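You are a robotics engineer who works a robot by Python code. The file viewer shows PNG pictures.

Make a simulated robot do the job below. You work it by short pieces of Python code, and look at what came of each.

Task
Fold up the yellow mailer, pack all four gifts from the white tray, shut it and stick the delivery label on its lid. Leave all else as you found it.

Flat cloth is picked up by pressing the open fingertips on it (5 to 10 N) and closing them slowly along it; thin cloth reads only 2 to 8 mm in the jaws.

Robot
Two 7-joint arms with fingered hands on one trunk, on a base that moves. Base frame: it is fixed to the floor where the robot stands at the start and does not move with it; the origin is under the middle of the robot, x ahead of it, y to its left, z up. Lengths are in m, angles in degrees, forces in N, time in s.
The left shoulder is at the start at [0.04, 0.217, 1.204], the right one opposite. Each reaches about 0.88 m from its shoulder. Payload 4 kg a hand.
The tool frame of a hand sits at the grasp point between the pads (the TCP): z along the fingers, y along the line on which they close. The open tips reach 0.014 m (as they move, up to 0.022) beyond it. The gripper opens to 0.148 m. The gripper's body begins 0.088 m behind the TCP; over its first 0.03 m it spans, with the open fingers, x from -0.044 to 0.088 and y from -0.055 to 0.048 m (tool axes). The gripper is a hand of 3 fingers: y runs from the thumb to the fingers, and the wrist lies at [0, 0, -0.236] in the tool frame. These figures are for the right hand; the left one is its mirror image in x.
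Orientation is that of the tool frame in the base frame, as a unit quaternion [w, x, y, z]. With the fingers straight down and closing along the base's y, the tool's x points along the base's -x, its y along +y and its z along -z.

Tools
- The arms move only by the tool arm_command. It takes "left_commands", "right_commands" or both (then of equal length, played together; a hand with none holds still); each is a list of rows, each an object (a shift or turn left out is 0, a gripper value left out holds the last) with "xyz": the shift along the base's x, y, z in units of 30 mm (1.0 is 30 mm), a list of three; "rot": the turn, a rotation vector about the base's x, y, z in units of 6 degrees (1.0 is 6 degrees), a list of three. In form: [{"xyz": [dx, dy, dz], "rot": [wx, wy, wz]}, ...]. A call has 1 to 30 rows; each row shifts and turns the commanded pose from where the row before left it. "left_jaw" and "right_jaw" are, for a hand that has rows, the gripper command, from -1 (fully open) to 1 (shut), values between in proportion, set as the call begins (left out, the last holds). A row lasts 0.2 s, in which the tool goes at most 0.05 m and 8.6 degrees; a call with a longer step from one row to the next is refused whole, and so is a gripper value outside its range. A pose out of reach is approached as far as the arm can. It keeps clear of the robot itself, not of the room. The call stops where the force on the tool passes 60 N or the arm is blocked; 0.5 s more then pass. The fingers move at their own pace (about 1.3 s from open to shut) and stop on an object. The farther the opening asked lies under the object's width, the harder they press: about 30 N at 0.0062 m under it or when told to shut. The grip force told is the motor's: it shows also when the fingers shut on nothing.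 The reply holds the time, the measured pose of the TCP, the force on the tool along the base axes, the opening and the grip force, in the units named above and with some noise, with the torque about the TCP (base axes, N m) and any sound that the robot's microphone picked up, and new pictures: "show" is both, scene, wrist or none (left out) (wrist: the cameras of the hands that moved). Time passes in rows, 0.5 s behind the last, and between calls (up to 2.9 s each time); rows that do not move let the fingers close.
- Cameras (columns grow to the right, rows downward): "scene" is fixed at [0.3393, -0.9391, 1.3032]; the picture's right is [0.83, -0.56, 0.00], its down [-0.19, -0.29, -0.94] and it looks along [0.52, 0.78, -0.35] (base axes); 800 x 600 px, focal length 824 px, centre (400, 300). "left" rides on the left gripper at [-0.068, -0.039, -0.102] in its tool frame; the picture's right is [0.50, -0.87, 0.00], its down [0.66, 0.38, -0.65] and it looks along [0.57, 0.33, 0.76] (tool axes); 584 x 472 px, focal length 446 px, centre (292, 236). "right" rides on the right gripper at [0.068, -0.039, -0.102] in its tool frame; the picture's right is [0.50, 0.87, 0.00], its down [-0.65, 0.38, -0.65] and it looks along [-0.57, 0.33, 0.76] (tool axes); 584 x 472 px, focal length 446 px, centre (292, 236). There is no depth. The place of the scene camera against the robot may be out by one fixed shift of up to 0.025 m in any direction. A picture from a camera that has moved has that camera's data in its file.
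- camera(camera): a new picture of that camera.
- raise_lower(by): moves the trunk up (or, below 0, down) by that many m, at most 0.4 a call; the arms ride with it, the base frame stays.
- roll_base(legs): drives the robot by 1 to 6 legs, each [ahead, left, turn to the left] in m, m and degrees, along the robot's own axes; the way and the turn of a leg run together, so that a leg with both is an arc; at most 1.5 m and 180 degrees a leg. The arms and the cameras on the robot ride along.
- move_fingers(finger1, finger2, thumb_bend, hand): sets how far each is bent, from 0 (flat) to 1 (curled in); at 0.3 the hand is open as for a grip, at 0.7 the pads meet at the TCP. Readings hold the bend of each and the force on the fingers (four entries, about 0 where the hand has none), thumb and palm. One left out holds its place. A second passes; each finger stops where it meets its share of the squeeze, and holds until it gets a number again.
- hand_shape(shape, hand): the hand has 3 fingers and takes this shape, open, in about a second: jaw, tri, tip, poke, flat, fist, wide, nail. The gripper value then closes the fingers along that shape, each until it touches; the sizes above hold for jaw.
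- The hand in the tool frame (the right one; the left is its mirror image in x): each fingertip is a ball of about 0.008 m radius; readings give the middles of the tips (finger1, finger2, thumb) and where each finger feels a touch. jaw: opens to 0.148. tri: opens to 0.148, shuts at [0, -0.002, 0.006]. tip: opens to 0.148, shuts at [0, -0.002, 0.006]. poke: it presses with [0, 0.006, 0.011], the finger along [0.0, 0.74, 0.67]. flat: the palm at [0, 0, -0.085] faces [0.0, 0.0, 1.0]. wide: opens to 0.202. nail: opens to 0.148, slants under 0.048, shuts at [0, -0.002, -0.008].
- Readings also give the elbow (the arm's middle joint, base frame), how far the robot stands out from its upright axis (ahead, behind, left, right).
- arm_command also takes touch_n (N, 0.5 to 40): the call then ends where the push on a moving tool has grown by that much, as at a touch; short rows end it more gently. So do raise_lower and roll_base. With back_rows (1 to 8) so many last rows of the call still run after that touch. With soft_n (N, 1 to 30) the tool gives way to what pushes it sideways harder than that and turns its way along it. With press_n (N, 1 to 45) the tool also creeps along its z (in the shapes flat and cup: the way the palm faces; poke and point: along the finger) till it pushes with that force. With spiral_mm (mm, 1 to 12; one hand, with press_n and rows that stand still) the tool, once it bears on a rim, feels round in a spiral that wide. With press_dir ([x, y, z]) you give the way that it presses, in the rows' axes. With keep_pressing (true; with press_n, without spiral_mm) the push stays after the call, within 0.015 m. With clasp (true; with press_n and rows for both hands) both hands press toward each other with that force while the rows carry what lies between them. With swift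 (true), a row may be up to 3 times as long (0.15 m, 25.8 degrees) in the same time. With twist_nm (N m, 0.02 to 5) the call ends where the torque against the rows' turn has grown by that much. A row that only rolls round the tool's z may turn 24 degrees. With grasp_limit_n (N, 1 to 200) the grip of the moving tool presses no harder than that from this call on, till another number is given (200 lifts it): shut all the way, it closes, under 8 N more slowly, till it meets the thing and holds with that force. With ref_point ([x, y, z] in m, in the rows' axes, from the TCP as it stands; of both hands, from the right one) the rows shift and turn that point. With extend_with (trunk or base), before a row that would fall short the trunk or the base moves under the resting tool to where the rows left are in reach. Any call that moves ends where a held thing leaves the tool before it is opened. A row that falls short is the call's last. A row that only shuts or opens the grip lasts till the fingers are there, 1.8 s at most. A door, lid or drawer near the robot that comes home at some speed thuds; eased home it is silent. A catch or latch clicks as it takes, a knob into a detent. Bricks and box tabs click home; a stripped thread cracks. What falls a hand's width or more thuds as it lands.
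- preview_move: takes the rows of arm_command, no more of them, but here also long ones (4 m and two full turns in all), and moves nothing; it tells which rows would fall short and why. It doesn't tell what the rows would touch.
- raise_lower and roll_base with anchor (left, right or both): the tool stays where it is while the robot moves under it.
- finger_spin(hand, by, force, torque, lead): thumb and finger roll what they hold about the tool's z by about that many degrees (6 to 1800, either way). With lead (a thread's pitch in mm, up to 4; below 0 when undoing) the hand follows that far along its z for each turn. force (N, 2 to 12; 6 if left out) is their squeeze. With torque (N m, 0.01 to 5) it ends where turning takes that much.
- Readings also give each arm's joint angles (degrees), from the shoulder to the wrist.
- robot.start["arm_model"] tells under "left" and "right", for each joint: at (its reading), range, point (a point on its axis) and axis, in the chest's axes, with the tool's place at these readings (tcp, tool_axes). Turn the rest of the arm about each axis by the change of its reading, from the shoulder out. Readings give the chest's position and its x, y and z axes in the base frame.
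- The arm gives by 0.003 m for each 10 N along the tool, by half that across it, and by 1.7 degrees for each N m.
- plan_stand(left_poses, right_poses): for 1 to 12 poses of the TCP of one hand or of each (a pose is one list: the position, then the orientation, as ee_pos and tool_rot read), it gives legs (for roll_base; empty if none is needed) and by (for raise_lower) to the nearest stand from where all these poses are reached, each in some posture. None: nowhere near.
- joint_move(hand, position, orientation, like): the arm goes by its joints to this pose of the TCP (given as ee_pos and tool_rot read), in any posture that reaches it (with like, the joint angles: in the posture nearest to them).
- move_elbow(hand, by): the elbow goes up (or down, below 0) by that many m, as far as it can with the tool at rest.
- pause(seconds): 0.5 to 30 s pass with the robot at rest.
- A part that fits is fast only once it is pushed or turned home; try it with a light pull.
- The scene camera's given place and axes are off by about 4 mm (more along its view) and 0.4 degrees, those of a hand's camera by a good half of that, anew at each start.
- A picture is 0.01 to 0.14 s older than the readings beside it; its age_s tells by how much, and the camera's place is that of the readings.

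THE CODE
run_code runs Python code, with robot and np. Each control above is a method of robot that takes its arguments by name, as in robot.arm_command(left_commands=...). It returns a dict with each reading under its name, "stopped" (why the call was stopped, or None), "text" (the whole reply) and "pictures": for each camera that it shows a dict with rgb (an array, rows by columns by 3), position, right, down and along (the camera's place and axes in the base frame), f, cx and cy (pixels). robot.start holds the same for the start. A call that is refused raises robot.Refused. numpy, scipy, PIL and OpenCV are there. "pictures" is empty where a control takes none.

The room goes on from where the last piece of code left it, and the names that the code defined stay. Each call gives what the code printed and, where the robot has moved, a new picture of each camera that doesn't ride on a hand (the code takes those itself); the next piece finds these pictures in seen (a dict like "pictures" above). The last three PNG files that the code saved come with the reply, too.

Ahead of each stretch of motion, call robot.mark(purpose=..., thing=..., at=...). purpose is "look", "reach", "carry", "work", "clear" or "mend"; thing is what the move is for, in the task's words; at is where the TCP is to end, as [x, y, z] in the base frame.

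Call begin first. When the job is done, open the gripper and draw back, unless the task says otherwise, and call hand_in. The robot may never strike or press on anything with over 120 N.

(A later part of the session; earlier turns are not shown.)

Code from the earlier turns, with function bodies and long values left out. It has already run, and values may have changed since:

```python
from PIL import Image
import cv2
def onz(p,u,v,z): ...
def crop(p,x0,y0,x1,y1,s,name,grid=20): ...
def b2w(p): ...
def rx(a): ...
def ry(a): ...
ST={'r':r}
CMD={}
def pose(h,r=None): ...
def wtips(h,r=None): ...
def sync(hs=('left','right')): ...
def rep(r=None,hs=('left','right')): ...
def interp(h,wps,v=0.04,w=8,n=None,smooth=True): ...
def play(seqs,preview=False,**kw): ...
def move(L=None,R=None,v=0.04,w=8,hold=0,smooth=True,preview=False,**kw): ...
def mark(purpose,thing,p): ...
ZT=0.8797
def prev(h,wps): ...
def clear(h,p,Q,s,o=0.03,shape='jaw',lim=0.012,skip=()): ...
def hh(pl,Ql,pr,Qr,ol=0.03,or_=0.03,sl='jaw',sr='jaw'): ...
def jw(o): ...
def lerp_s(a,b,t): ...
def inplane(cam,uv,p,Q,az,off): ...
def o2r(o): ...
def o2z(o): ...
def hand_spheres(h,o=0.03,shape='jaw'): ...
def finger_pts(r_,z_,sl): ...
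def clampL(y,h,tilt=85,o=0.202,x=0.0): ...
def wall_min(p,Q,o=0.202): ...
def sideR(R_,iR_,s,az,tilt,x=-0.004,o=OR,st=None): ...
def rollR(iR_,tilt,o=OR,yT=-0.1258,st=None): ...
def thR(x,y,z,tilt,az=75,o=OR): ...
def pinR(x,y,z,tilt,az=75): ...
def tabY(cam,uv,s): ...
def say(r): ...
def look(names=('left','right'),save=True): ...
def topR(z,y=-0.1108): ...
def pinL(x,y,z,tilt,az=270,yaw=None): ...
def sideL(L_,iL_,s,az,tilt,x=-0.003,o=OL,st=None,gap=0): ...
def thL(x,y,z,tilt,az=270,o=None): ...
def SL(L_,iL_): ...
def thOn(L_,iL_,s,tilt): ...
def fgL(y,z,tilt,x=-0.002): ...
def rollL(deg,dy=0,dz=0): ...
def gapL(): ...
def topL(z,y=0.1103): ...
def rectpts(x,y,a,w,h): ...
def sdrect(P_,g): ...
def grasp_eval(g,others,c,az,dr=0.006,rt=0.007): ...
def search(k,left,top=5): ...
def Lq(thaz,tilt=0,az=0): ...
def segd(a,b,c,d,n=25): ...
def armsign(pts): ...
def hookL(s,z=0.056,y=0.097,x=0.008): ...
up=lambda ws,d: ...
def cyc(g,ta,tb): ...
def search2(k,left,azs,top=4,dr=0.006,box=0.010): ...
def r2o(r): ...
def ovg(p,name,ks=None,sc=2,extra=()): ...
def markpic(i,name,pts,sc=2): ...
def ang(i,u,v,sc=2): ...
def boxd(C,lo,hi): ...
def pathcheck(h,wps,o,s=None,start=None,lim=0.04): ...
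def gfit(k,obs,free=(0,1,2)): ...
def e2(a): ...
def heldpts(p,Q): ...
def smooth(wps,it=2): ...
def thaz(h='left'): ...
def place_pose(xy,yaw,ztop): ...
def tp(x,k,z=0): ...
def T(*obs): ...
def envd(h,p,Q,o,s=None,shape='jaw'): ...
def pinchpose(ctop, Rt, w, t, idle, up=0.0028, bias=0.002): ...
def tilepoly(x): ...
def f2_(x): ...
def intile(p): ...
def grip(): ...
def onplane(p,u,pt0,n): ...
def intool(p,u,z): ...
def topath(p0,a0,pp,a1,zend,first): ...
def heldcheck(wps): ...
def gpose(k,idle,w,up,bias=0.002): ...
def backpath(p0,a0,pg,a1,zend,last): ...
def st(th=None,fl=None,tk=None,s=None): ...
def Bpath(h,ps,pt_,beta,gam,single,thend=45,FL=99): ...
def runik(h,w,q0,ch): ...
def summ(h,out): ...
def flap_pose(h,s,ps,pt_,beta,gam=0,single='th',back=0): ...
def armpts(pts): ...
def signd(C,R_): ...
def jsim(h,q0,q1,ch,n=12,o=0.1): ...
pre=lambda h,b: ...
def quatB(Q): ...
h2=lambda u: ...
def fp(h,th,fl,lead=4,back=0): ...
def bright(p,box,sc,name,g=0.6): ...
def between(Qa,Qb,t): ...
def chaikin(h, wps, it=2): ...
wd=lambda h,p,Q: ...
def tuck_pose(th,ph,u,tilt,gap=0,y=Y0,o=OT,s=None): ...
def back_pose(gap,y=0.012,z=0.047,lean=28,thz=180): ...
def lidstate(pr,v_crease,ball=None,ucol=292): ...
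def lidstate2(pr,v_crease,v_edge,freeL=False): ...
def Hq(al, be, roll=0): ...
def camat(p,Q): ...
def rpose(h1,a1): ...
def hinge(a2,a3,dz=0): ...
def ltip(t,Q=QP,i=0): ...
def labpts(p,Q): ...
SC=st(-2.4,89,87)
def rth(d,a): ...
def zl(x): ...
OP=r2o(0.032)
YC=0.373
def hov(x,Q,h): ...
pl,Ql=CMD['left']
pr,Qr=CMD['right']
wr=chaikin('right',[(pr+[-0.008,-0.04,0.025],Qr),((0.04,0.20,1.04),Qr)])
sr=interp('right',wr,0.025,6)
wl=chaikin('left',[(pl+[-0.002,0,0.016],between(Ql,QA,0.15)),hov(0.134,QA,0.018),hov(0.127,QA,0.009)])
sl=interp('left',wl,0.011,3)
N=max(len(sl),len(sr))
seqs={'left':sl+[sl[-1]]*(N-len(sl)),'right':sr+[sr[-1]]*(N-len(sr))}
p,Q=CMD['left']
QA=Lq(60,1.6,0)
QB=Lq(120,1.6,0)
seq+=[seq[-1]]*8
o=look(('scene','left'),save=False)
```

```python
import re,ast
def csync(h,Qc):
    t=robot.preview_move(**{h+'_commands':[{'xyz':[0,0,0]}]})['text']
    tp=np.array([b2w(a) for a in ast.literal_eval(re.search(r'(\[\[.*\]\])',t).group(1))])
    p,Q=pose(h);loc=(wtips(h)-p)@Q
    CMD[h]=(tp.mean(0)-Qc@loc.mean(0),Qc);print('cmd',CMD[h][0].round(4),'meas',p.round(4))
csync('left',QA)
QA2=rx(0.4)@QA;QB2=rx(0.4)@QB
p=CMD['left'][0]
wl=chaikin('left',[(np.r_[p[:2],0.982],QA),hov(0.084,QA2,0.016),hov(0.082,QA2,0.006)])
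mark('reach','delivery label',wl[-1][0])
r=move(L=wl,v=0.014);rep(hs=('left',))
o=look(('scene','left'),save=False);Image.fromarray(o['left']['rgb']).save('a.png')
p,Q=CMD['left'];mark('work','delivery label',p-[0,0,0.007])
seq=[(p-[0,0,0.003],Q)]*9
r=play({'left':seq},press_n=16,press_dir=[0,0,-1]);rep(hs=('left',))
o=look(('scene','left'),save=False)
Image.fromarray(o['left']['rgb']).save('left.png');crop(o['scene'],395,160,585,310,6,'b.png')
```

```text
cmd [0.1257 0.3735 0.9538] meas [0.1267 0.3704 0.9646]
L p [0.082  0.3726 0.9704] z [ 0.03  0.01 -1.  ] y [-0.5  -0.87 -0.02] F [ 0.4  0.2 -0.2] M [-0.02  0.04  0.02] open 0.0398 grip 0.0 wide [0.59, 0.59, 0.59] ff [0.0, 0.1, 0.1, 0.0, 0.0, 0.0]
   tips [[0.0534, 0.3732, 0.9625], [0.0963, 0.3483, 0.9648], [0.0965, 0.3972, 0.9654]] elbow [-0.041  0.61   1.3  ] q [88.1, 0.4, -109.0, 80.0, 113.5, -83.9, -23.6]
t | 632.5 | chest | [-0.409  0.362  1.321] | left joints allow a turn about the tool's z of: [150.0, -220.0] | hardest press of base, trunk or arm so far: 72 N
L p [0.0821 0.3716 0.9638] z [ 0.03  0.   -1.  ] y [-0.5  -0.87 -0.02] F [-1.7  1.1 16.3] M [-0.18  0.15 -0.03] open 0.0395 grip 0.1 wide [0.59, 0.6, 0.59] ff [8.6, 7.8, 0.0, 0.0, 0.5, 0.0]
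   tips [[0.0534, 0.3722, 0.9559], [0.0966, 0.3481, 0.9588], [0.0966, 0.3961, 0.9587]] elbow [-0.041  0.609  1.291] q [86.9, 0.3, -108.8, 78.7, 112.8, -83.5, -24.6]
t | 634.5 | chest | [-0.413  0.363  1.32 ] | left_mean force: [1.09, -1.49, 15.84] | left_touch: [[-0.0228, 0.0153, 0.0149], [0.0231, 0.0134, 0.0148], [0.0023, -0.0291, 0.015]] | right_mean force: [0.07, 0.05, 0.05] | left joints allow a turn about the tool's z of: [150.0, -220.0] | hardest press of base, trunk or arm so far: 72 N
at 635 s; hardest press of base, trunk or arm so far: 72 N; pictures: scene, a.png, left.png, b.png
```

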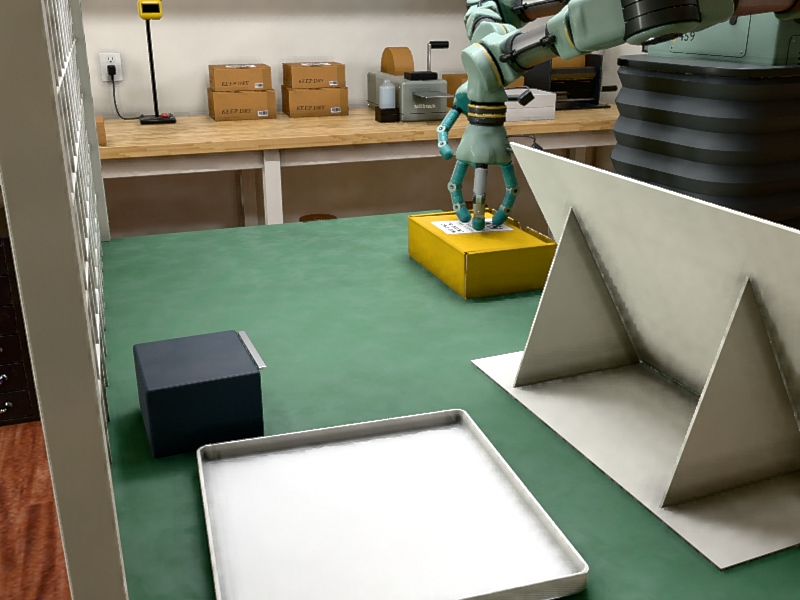

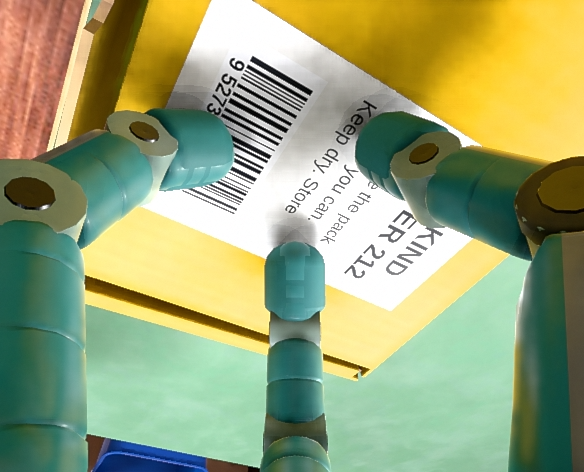

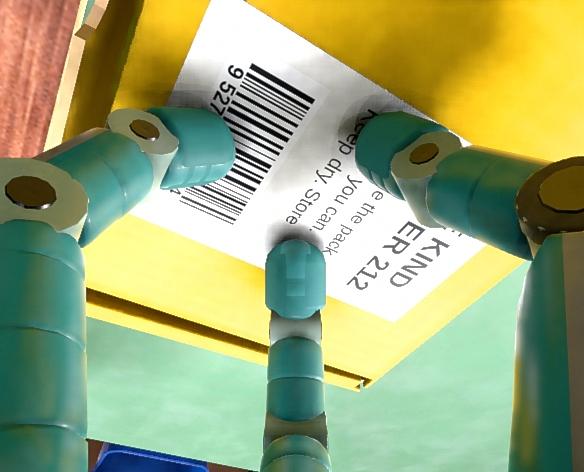

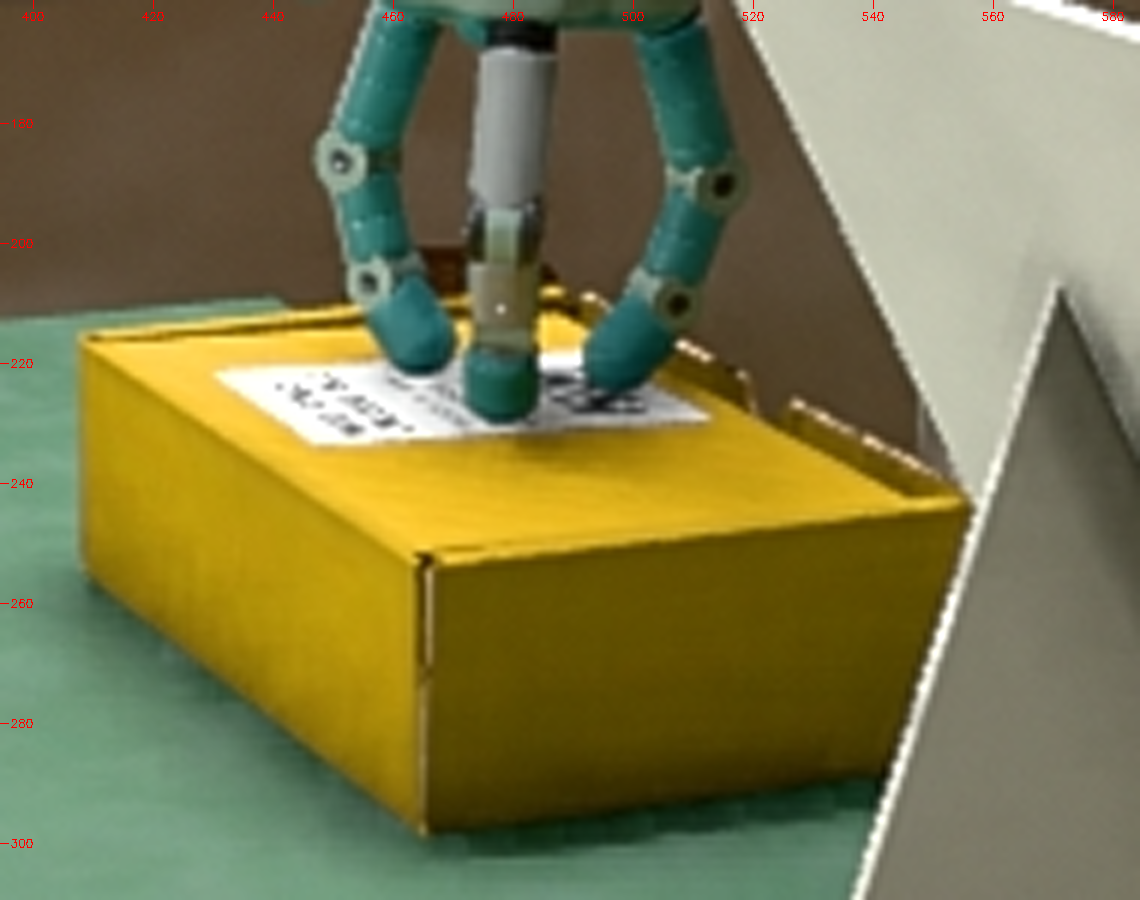

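```python
p,Q=CMD['left'];Qn=ry(0.3)@rx(-0.7)@Q
mark('work','delivery label',p)
seq=[(p,between(Q,Qn,0.5))]+[(p,Qn)]*5
r=play({'left':seq},press_n=17,press_dir=[0,0,-1]);rep(hs=('left',))
o=look(('scene','left'),save=False)
Image.fromarray(o['left']['rgb']).save('left.png');crop(o['scene'],425,195,535,245,11,'b.png',grid=10)
```

```text
L p [0.0823 0.3722 0.9635] z [ 0.03 -0.01 -1.  ] y [-0.5  -0.87 -0.01] F [-0.9  2.3 16.4] M [ 0.12  0.08 -0.05] open 0.0399 grip 0.0 wide [0.59, 0.59, 0.59] ff [7.3, 3.4, 0.0, 0.0, 5.8, 0.0]
   tips [[0.0546, 0.3716, 0.9578], [0.0959, 0.3477, 0.9578], [0.0968, 0.3966, 0.9581]] elbow [-0.042  0.616  1.29 ] q [86.7, 0.6, -108.5, 78.8, 112.8, -83.4, -25.1]
t | 636.1 | chest | [-0.413  0.363  1.32 ] | left_mean force: [0.59, -2.81, 17.18] | left_touch: [[-0.0237, 0.0123, 0.0151], [0.0238, 0.0108, 0.0145], [0.001, -0.0295, 0.0145]] | right_mean force: [0.2, 0.33, -0.34] | left joints allow a turn about the tool's z of: [150.0, -220.0] | hardest press of base, trunk or arm so far: 72 N
at 636 s; hardest press of base, trunk or arm so far: 72 N; pictures: scene, left.png, b.png
```

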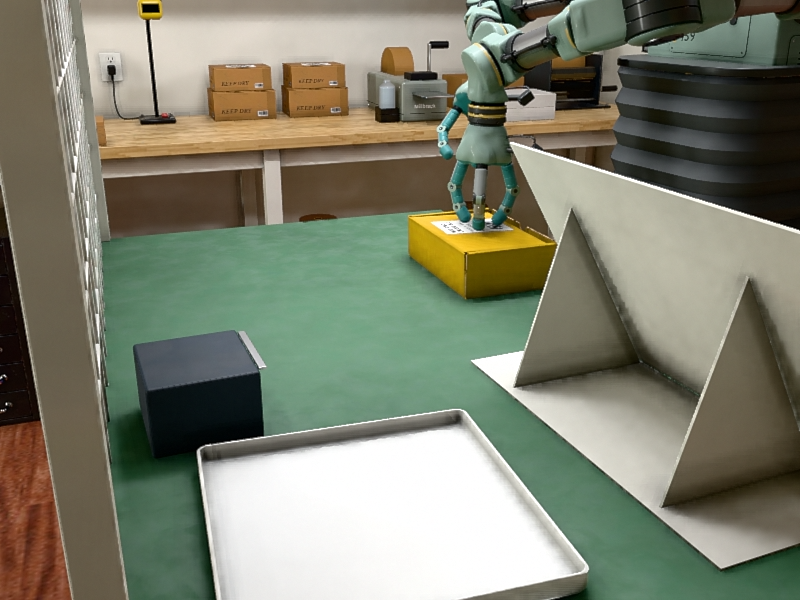

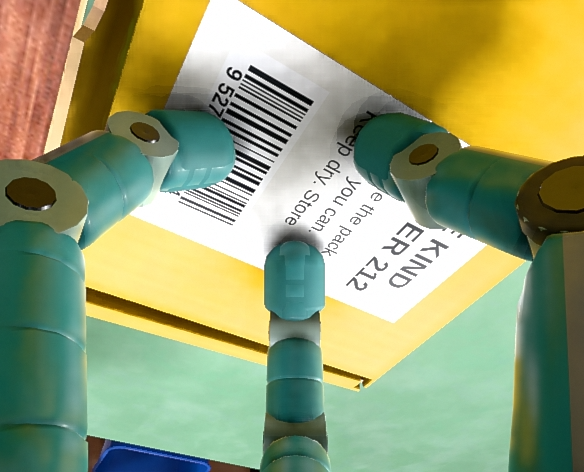

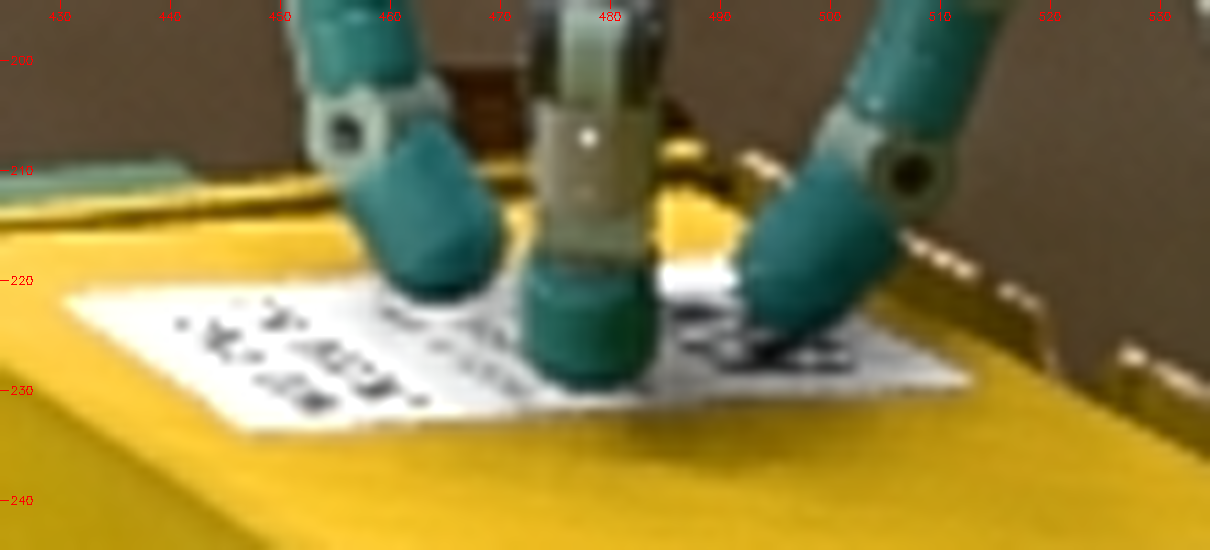

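```python
Qc=ry(0.3)@rx(-0.3)@QA;csync('left',Qc)
QB3=rx(0.15)@ry(0.1)@QB
p=CMD['left'][0]
wl=chaikin('left',[(np.r_[p[:2],0.979],Qc),(hov(0.070,QB3,0.016)[0],between(Qc,QB3,0.95)),hov(0.068,QB3,0.006)])
sl=interp('left',wl,0.014,8);print(len(sl),[clear('left',*b,SC,0.041,lim=0.004) for b in sl],hh(*sl[-1],*pose('right'),0.041,0.04))
mark('reach','delivery label',wl[-1][0])
r=play({'left':sl});rep(hs=('left',))
o=look(('scene','left'),save=False);Image.fromarray(o['left']['rgb']).save('a.png')
p,Q=CMD['left'];mark('work','delivery label',p-[0,0,0.007])
seq=[(p-[0,0,0.003],Q)]*5+[(p-[0,0,0.003],rx(a)@Q) for a in(-0.2,-0.4,-0.4,-0.4)]
r=play({'left':seq},press_n=16,press_dir=[0,0,-1]);rep(hs=('left',))
o=look(('scene','left'),save=False)
Image.fromarray(o['left']['rgb']).save('left.png');crop(o['scene'],395,160,585,310,6,'b.png')
```

```text
cmd [0.0823 0.3731 0.9553] meas [0.0823 0.3722 0.9635]
10 ['lid-thtip:-2 lid-f2tip:-2 lid-f1tip:-1 lid-th0:0 lid-f20:1 lid-f10:2', '', '', '', '', '', '', '', '', ''] palm-f11:83
L p [0.068  0.3738 0.9695] z [ 0.03  0.01 -1.  ] y [ 0.5  -0.87  0.01] F [0.1 0.5 0. ] M [-0.01 -0.   -0.01] open 0.0412 grip 0.1 wide [0.59, 0.59, 0.58] ff [0.0, 0.0, 0.1, 0.1, 0.0, 0.1]
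   tips [[0.0548, 0.3495, 0.964], [0.0973, 0.3746, 0.9639], [0.0535, 0.3988, 0.9638]] elbow [-0.042  0.605  1.33 ] q [93.5, -0.9, -117.3, 83.7, 116.0, -74.3, 35.4]
t | 638.8 | chest | [-0.41   0.363  1.321] | left joints allow a turn about the tool's z of: [220.0, -160.0] | hardest press of base, trunk or arm so far: 72 N
L p [0.0696 0.3723 0.9627] z [ 0.03  0.   -1.  ] y [ 0.5  -0.86  0.01] F [-2.5  1.7 14.6] M [ 0.12 -0.03  0.06] open 0.0397 grip 0.1 wide [0.59, 0.59, 0.6] ff [2.8, 6.5, 0.0, 0.0, 5.6, 0.0]
   tips [[0.0564, 0.3479, 0.9573], [0.0973, 0.3721, 0.9579], [0.0557, 0.3965, 0.9562]] elbow [-0.042  0.603  1.322] q [92.5, -1.0, -117.3, 82.7, 115.1, -73.9, 35.1]
t | 640.9 | chest | [-0.413  0.363  1.32 ] | left_mean force: [1.95, -2.21, 16.01] | left_touch: [[-0.0231, 0.0145, 0.0149], [0.0229, 0.0138, 0.0152], [0.0001, -0.03, 0.0151]] | right_mean force: [0.08, 0.42, 0.32] | left joints allow a turn about the tool's z of: [220.0, -160.0] | hardest press of base, trunk or arm so far: 72 N
at 641 s; hardest press of base, trunk or arm so far: 72 N; pictures: scene, a.png, left.png, b.png
```

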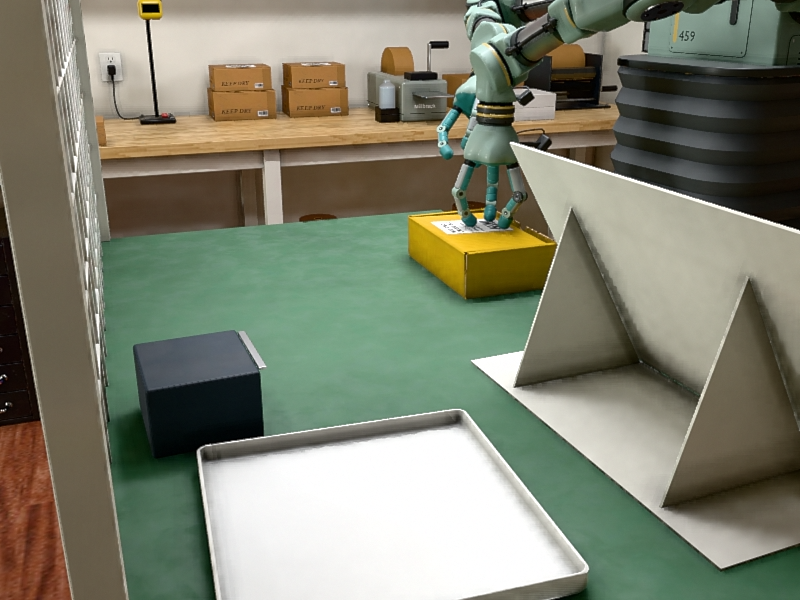

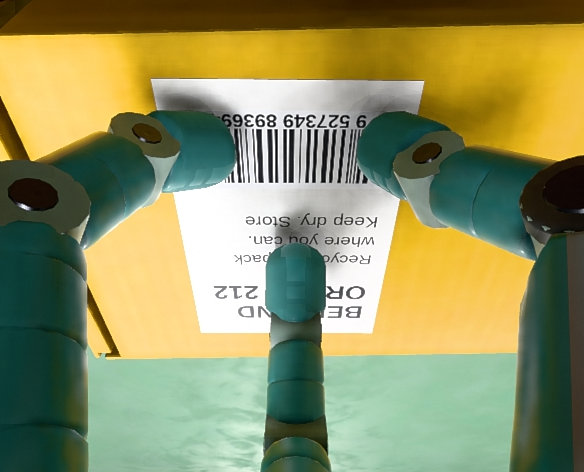

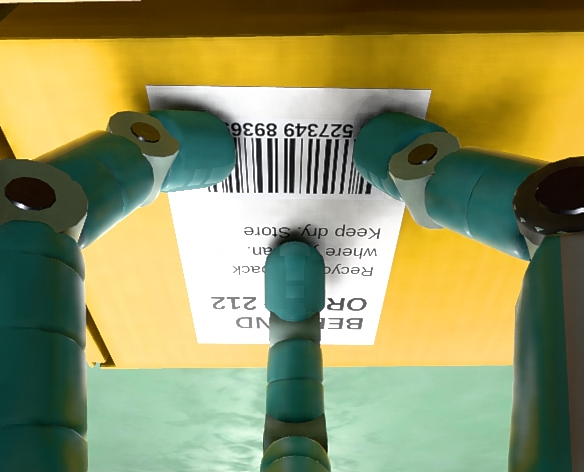

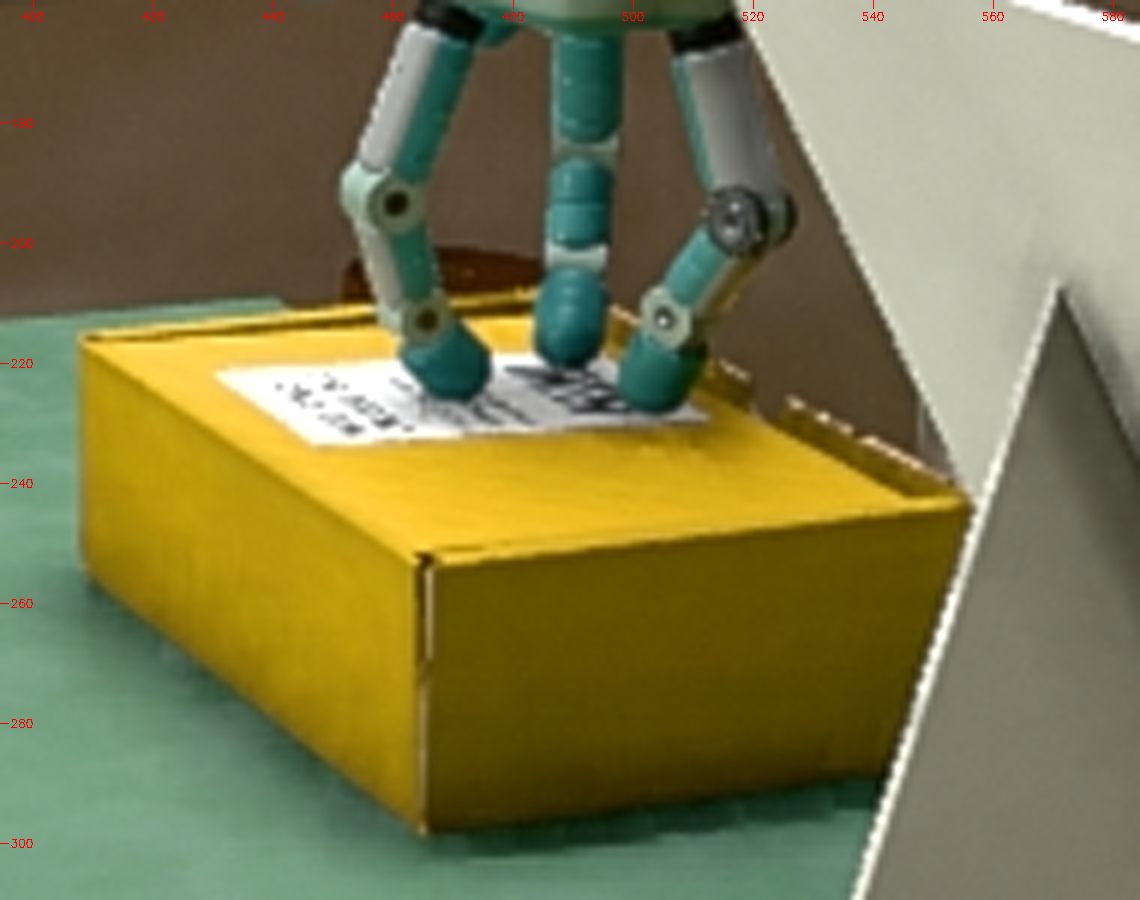

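```python
p,Q=CMD['left'];Qn=ry(-0.4)@rx(0.6)@Q
mark('work','delivery label',p)
seq=[(p,between(Q,Qn,0.5))]+[(p,Qn)]*4
r=play({'left':seq},press_n=17,press_dir=[0,0,-1]);rep(hs=('left',))
```

```text
L p [0.0695 0.3721 0.9625] z [ 0.04  0.01 -1.  ] y [ 0.51 -0.86  0.02] F [-1.4  1.4 16. ] M [-0.05  0.14 -0.01] open 0.0397 grip 0.0 wide [0.6, 0.59, 0.59] ff [9.1, 3.6, 0.1, 0.0, 4.6, 0.1]
   tips [[0.0564, 0.3477, 0.9569], [0.0972, 0.3721, 0.958], [0.0565, 0.3961, 0.9567]] elbow [-0.042  0.603  1.322] q [92.6, -1.1, -117.6, 83.1, 114.5, -73.7, 35.8]
t | 642.6 | chest | [-0.413  0.364  1.32 ] | left_mean force: [0.32, -2.06, 17.68] | left_touch: [[-0.0223, 0.013, 0.0148], [0.0226, 0.0138, 0.0147], [-0.0019, -0.0288, 0.0151]] | right_mean force: [-0.08, 0.09, -0.14] | left joints allow a turn about the tool's z of: [220.0, -160.0] | hardest press of base, trunk or arm so far: 72 N
at 643 s; hardest press of base, trunk or arm so far: 72 N; pictures: scene
```

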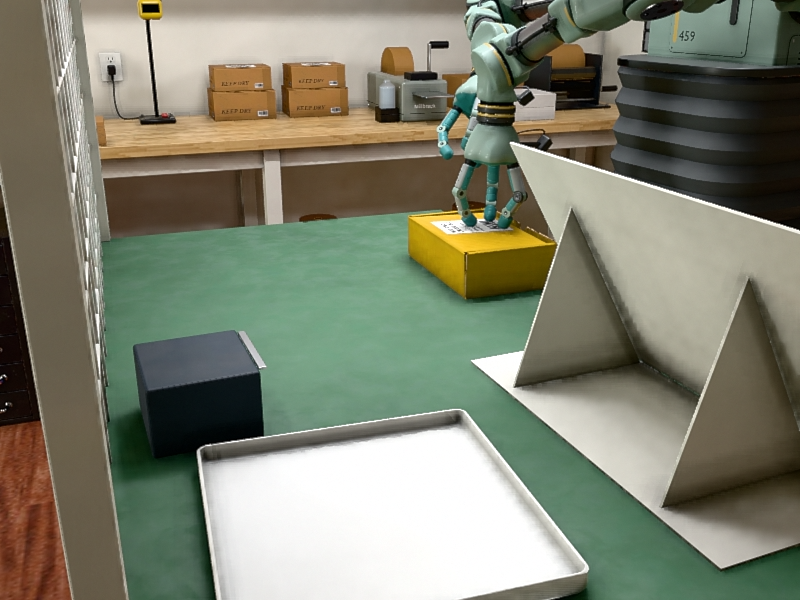

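```python
Qc=ry(-0.4)@rx(0.2)@QB3;csync('left',Qc)
p=CMD['left'][0]
end=((0.03,0.43,1.07),Qc)
mark('clear','delivery label',end[0])
wl=chaikin('left',[(np.r_[p[:2],1.01],Qc),end]);sl=interp('left',wl,0.022,8)
print([hh(*b,*pose('right'),0.1,0.1) for b in sl])
r=play({'left':sl[:3]})
r=play({'left':sl[3:],'right':[CMD['right']]},left_jaw=jw(0.10),right_jaw=jw(0.10));rep()
o=look(('scene','left','right'),save=False);S_f,L_f,R_f=o['scene'],o['left'],o['right']
crop(L_f,0,0,584,472,2,'a.png',grid=0);crop(S_f,395,180,585,310,6,'b.png');Image.fromarray(R_f['rgb']).save('right.png')
```

```text
cmd [0.0688 0.3732 0.955 ] meas [0.0695 0.3721 0.9625]
['palm-f1tip:66', 'f12-f1tip:62', 'f12-f1tip:59', 'f12-f1tip:68', 'f11-f1tip:80', 'f11-f11:94', 'f11-f11:109', 'f11-f11:116']
L p [0.0298 0.4282 1.0722] z [ 0.04  0.01 -1.  ] y [ 0.51 -0.86  0.01] F [ 0.3  0.8 -0.2] M [ 0.    0.02 -0.01] open 0.0986 grip 0.0 wide [0.43, 0.43, 0.44] ff [0.1, 0.0, 0.0, 0.1, 0.0, 0.0]
   tips [[0.002, 0.3782, 1.065], [0.0872, 0.4289, 1.0684], [0.0004, 0.4783, 1.0658]] elbow [-0.067  0.673  1.419] q [107.4, 10.2, -114.6, 103.3, 122.3, -77.6, 41.5]
R p [0.0376 0.2018 1.0377] z [ 0.47  0.5  -0.73] y [0.83 0.03 0.56] F [ 1.4 -0.4 -0.2] M [0.   0.02 0.03] open 0.0989 grip 0.1 wide [0.43, 0.43, 0.44] ff [0.0, 0.1, 0.0, 0.0, 0.1, 0.0]
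   tips [[0.0501, 0.2489, 1.0693], [0.0792, 0.1624, 1.0293], [-0.0075, 0.2028, 1.0013]] elbow [-0.184 -0.168  1.263] q [62.6, 74.6, -84.9, 137.8, 56.7, -51.0, 87.6]
t | 645.3 | chest | [-0.41   0.364  1.32 ] | left joints allow a turn about the tool's z of: [260.0, -160.0] | right joints allow a turn about the tool's z of: [90.0, -280.0] | hardest press of base, trunk or arm so far: 72 N
at 645 s; hardest press of base, trunk or arm so far: 72 N; pictures: scene, a.png, b.png, right.png
```

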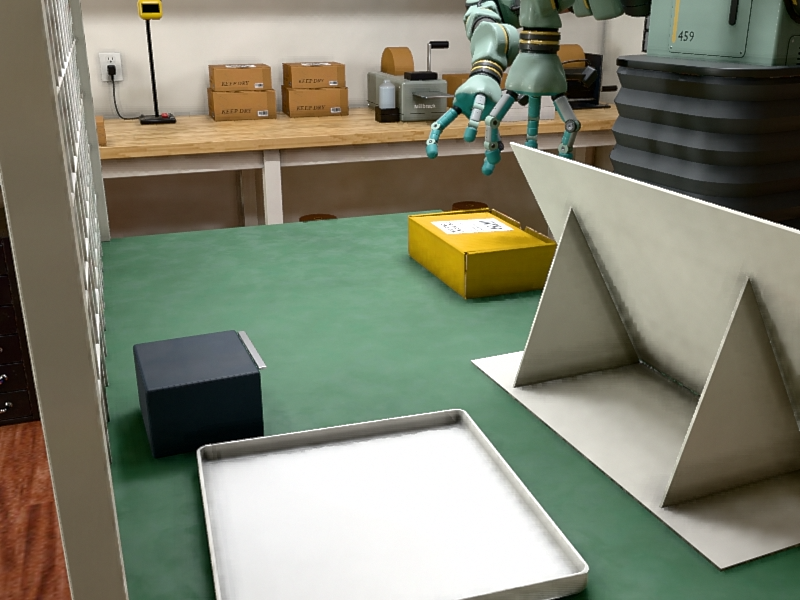

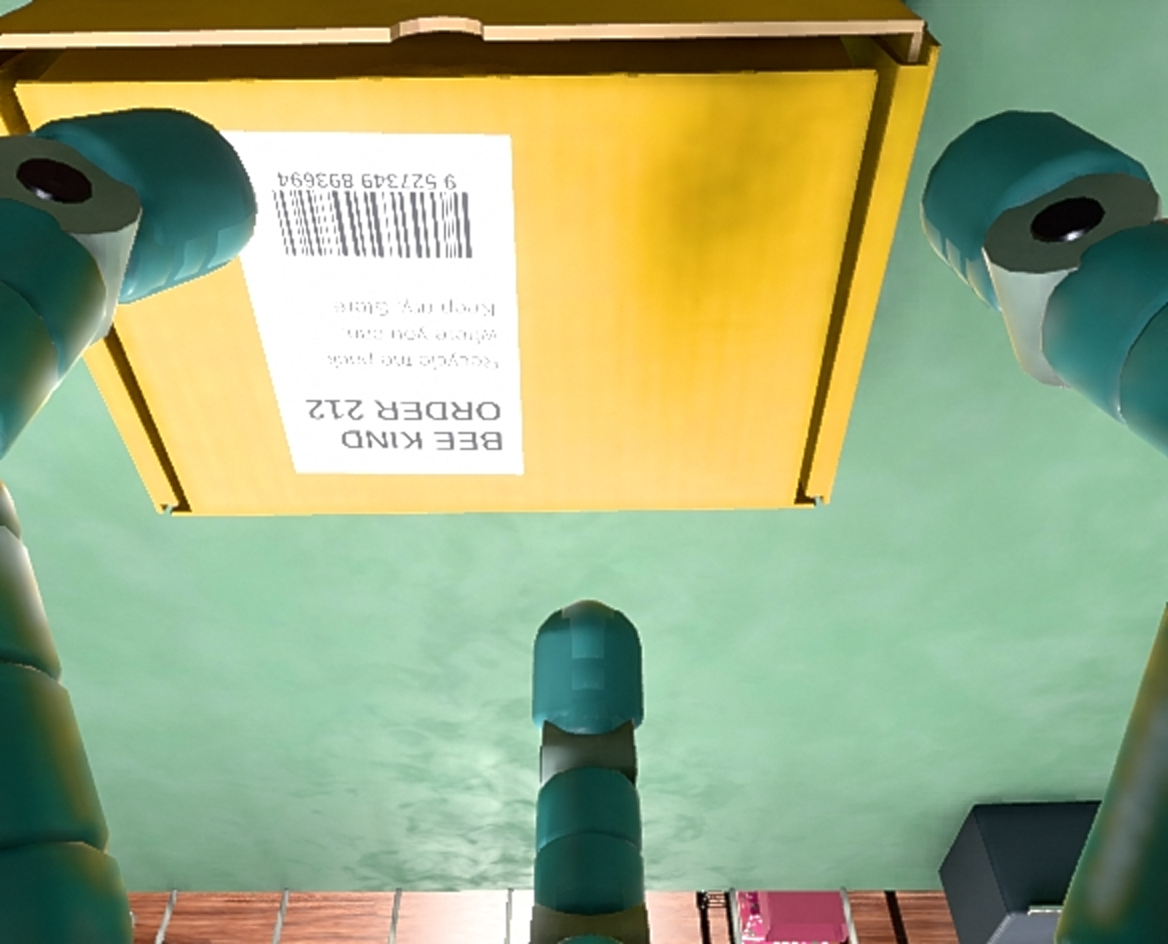

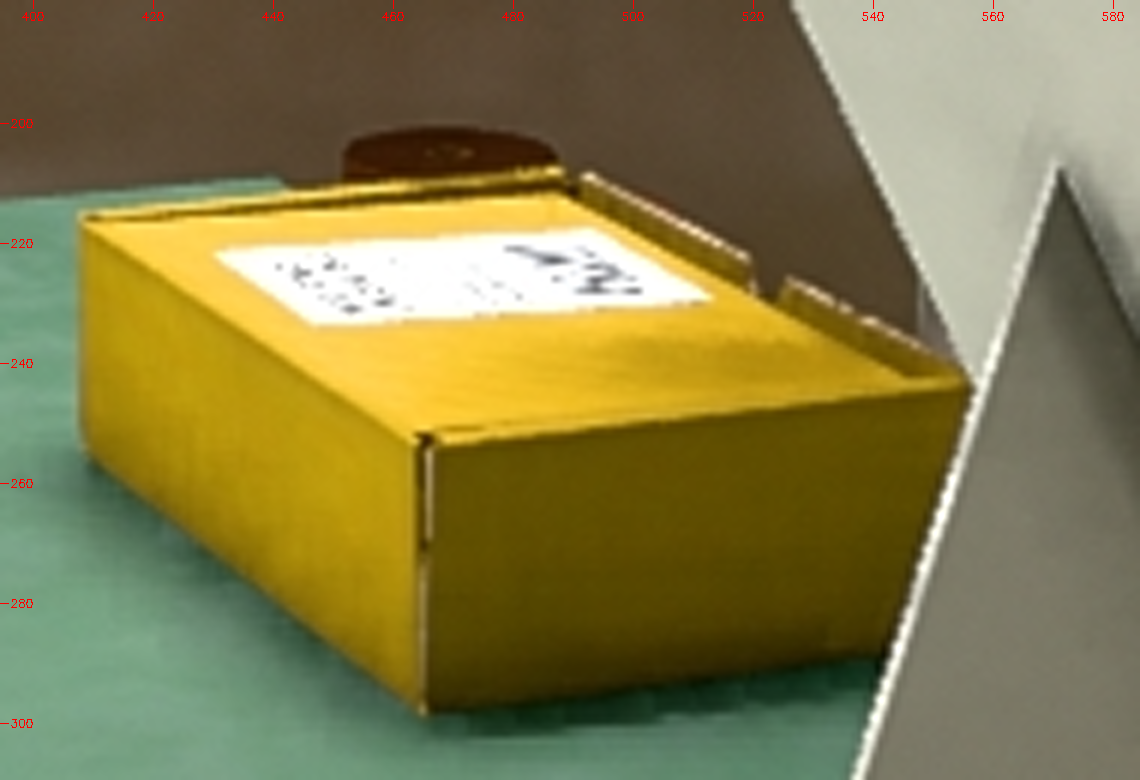

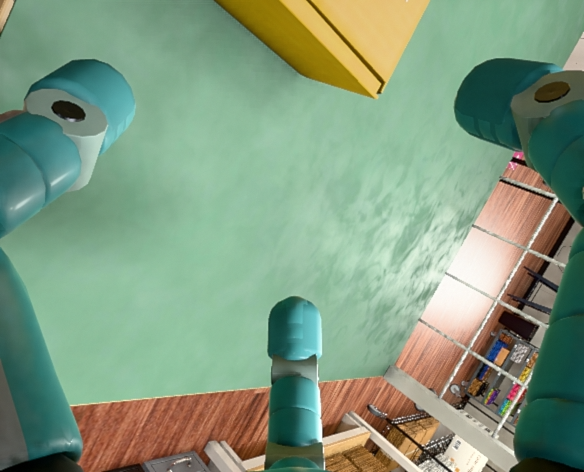

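```python
ST['r']=robot.pause(seconds=6)
o=look(('scene','left'),save=False)
A=robot.start['pictures']['scene']['rgb'];B=o['scene']['rgb']
Image.fromarray(np.hstack([A,B])).save('a.png')
Image.fromarray(((A.astype(int)+B)//2).astype(np.uint8)).save('b.png')
crop(o['scene'],395,180,585,310,6,'c.png')
d=np.abs(cv2.GaussianBlur(o['left']['rgb'],(5,5),0).astype(int)-cv2.GaussianBlur(L_f['rgb'],(5,5),0))[:270];print('left view change',d.mean(),np.percentile(d,99.5))
print('front wall top L',[onz(L_f,*u,0.951).round(4).tolist() for u in[(450,13),(300,15),(100,19)]])
print('lid front',[onz(L_f,*u,0.9465).round(4).tolist() for u in[(438,35),(9,42)]],'lid back',[onz(L_f,*u,0.9525).round(4).tolist() for u in[(398,253),(95,257)]])
print('label',[onz(L_f,*u,z).round(4).tolist() for u,z in[((255.5,68),0.948),((261.5,237),0.9525),((148,236),0.9525)]])
print('base corners',[onz(o['scene'],*u,ZT).round(4).tolist() for u in[(465.5,298.5),(409,254.5)]])
```

```text
left view change 3.3430555555555554 26.0
front wall top L [[0.0122, 0.5024, 0.951], [0.0133, 0.433, 0.951], [0.0155, 0.3402, 0.951]]
lid front [[0.0235, 0.5005, 0.9465], [0.0276, 0.2909, 0.9465]] lid back [[0.1677, 0.5042, 0.9525], [0.1717, 0.2925, 0.9525]]
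label [[0.0395, 0.411, 0.948], [0.1525, 0.4097, 0.9525], [0.1516, 0.3337, 0.9525]]
base corners [[0.1671, 0.5103, 0.8797], [0.1709, 0.2793, 0.8797]]
at 651 s; hardest press of base, trunk or arm so far: 72 N; pictures: scene, a.png, b.png, c.png
```

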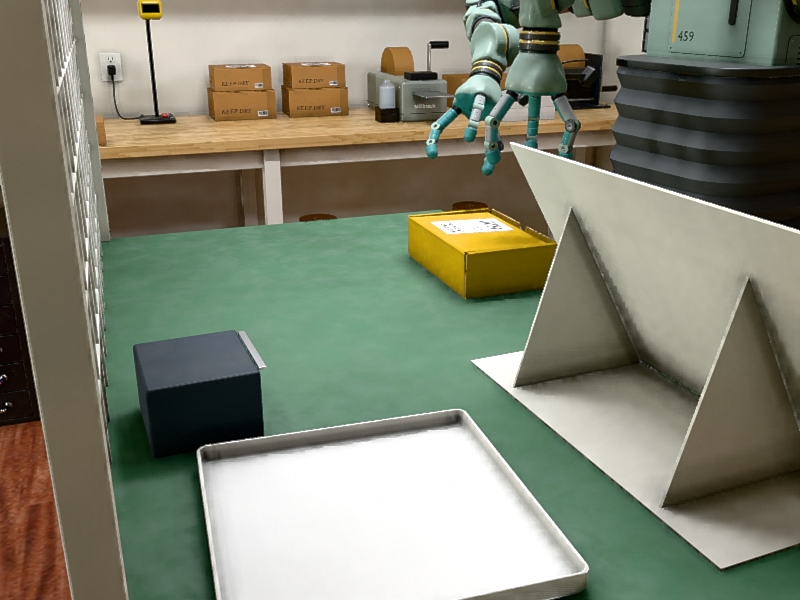

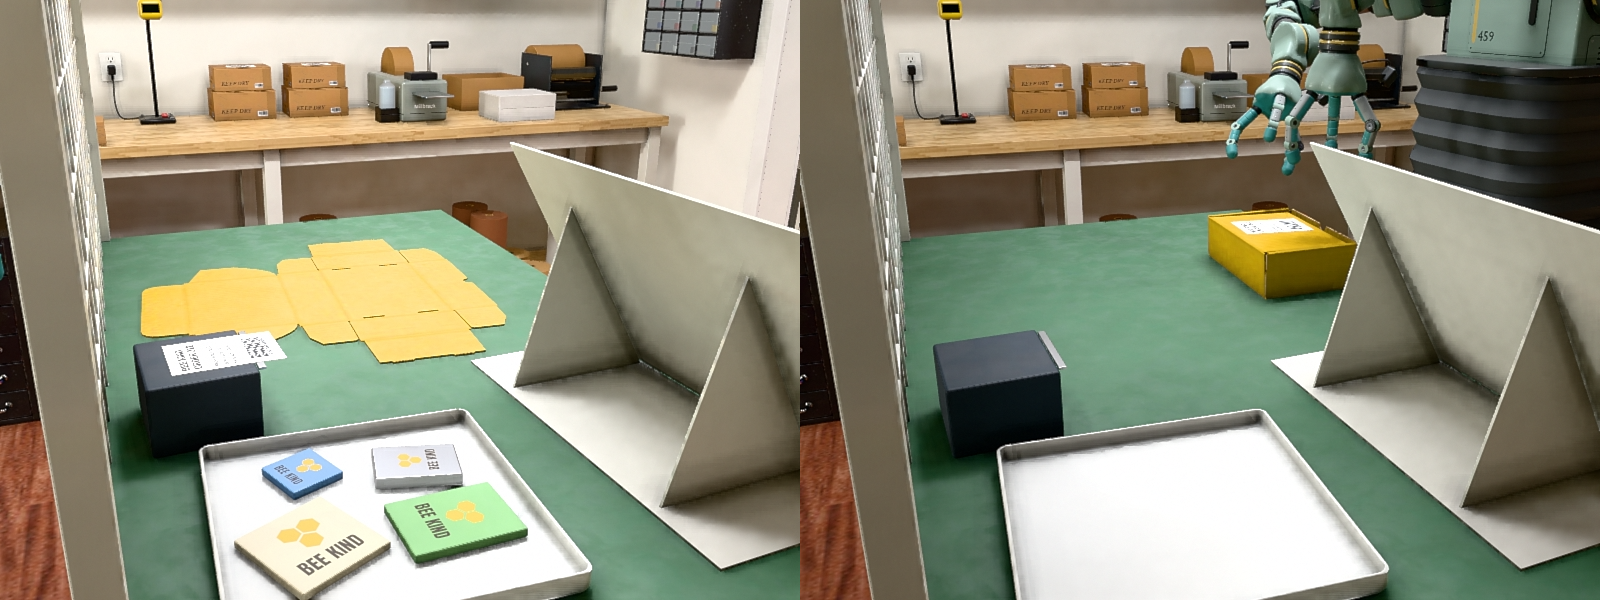

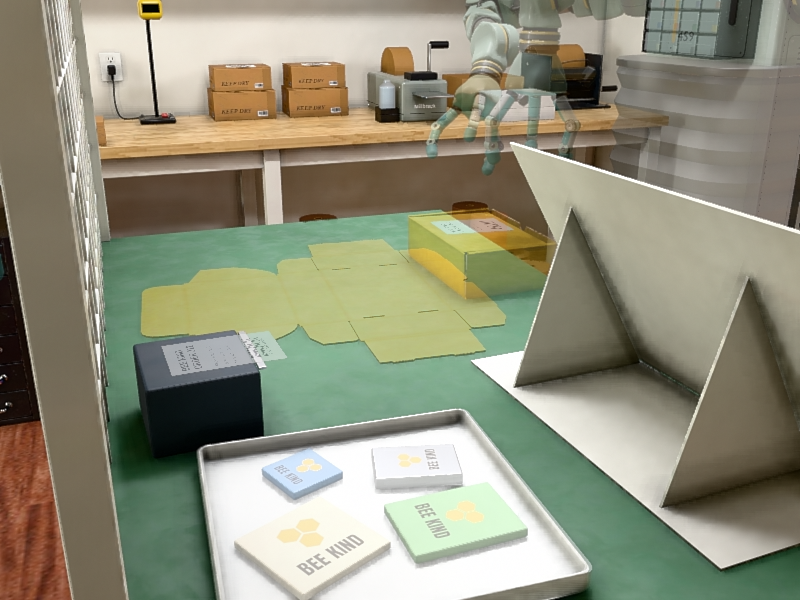

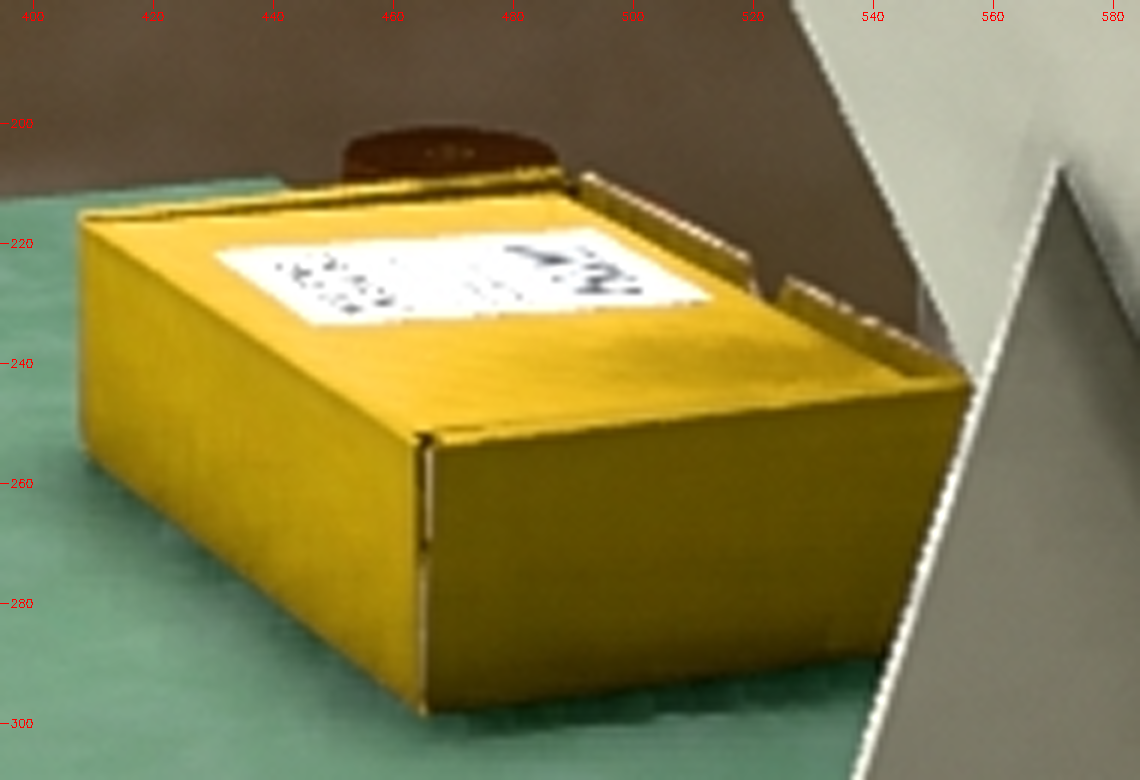

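Request:
hand_in()

```text
Handed in.
```

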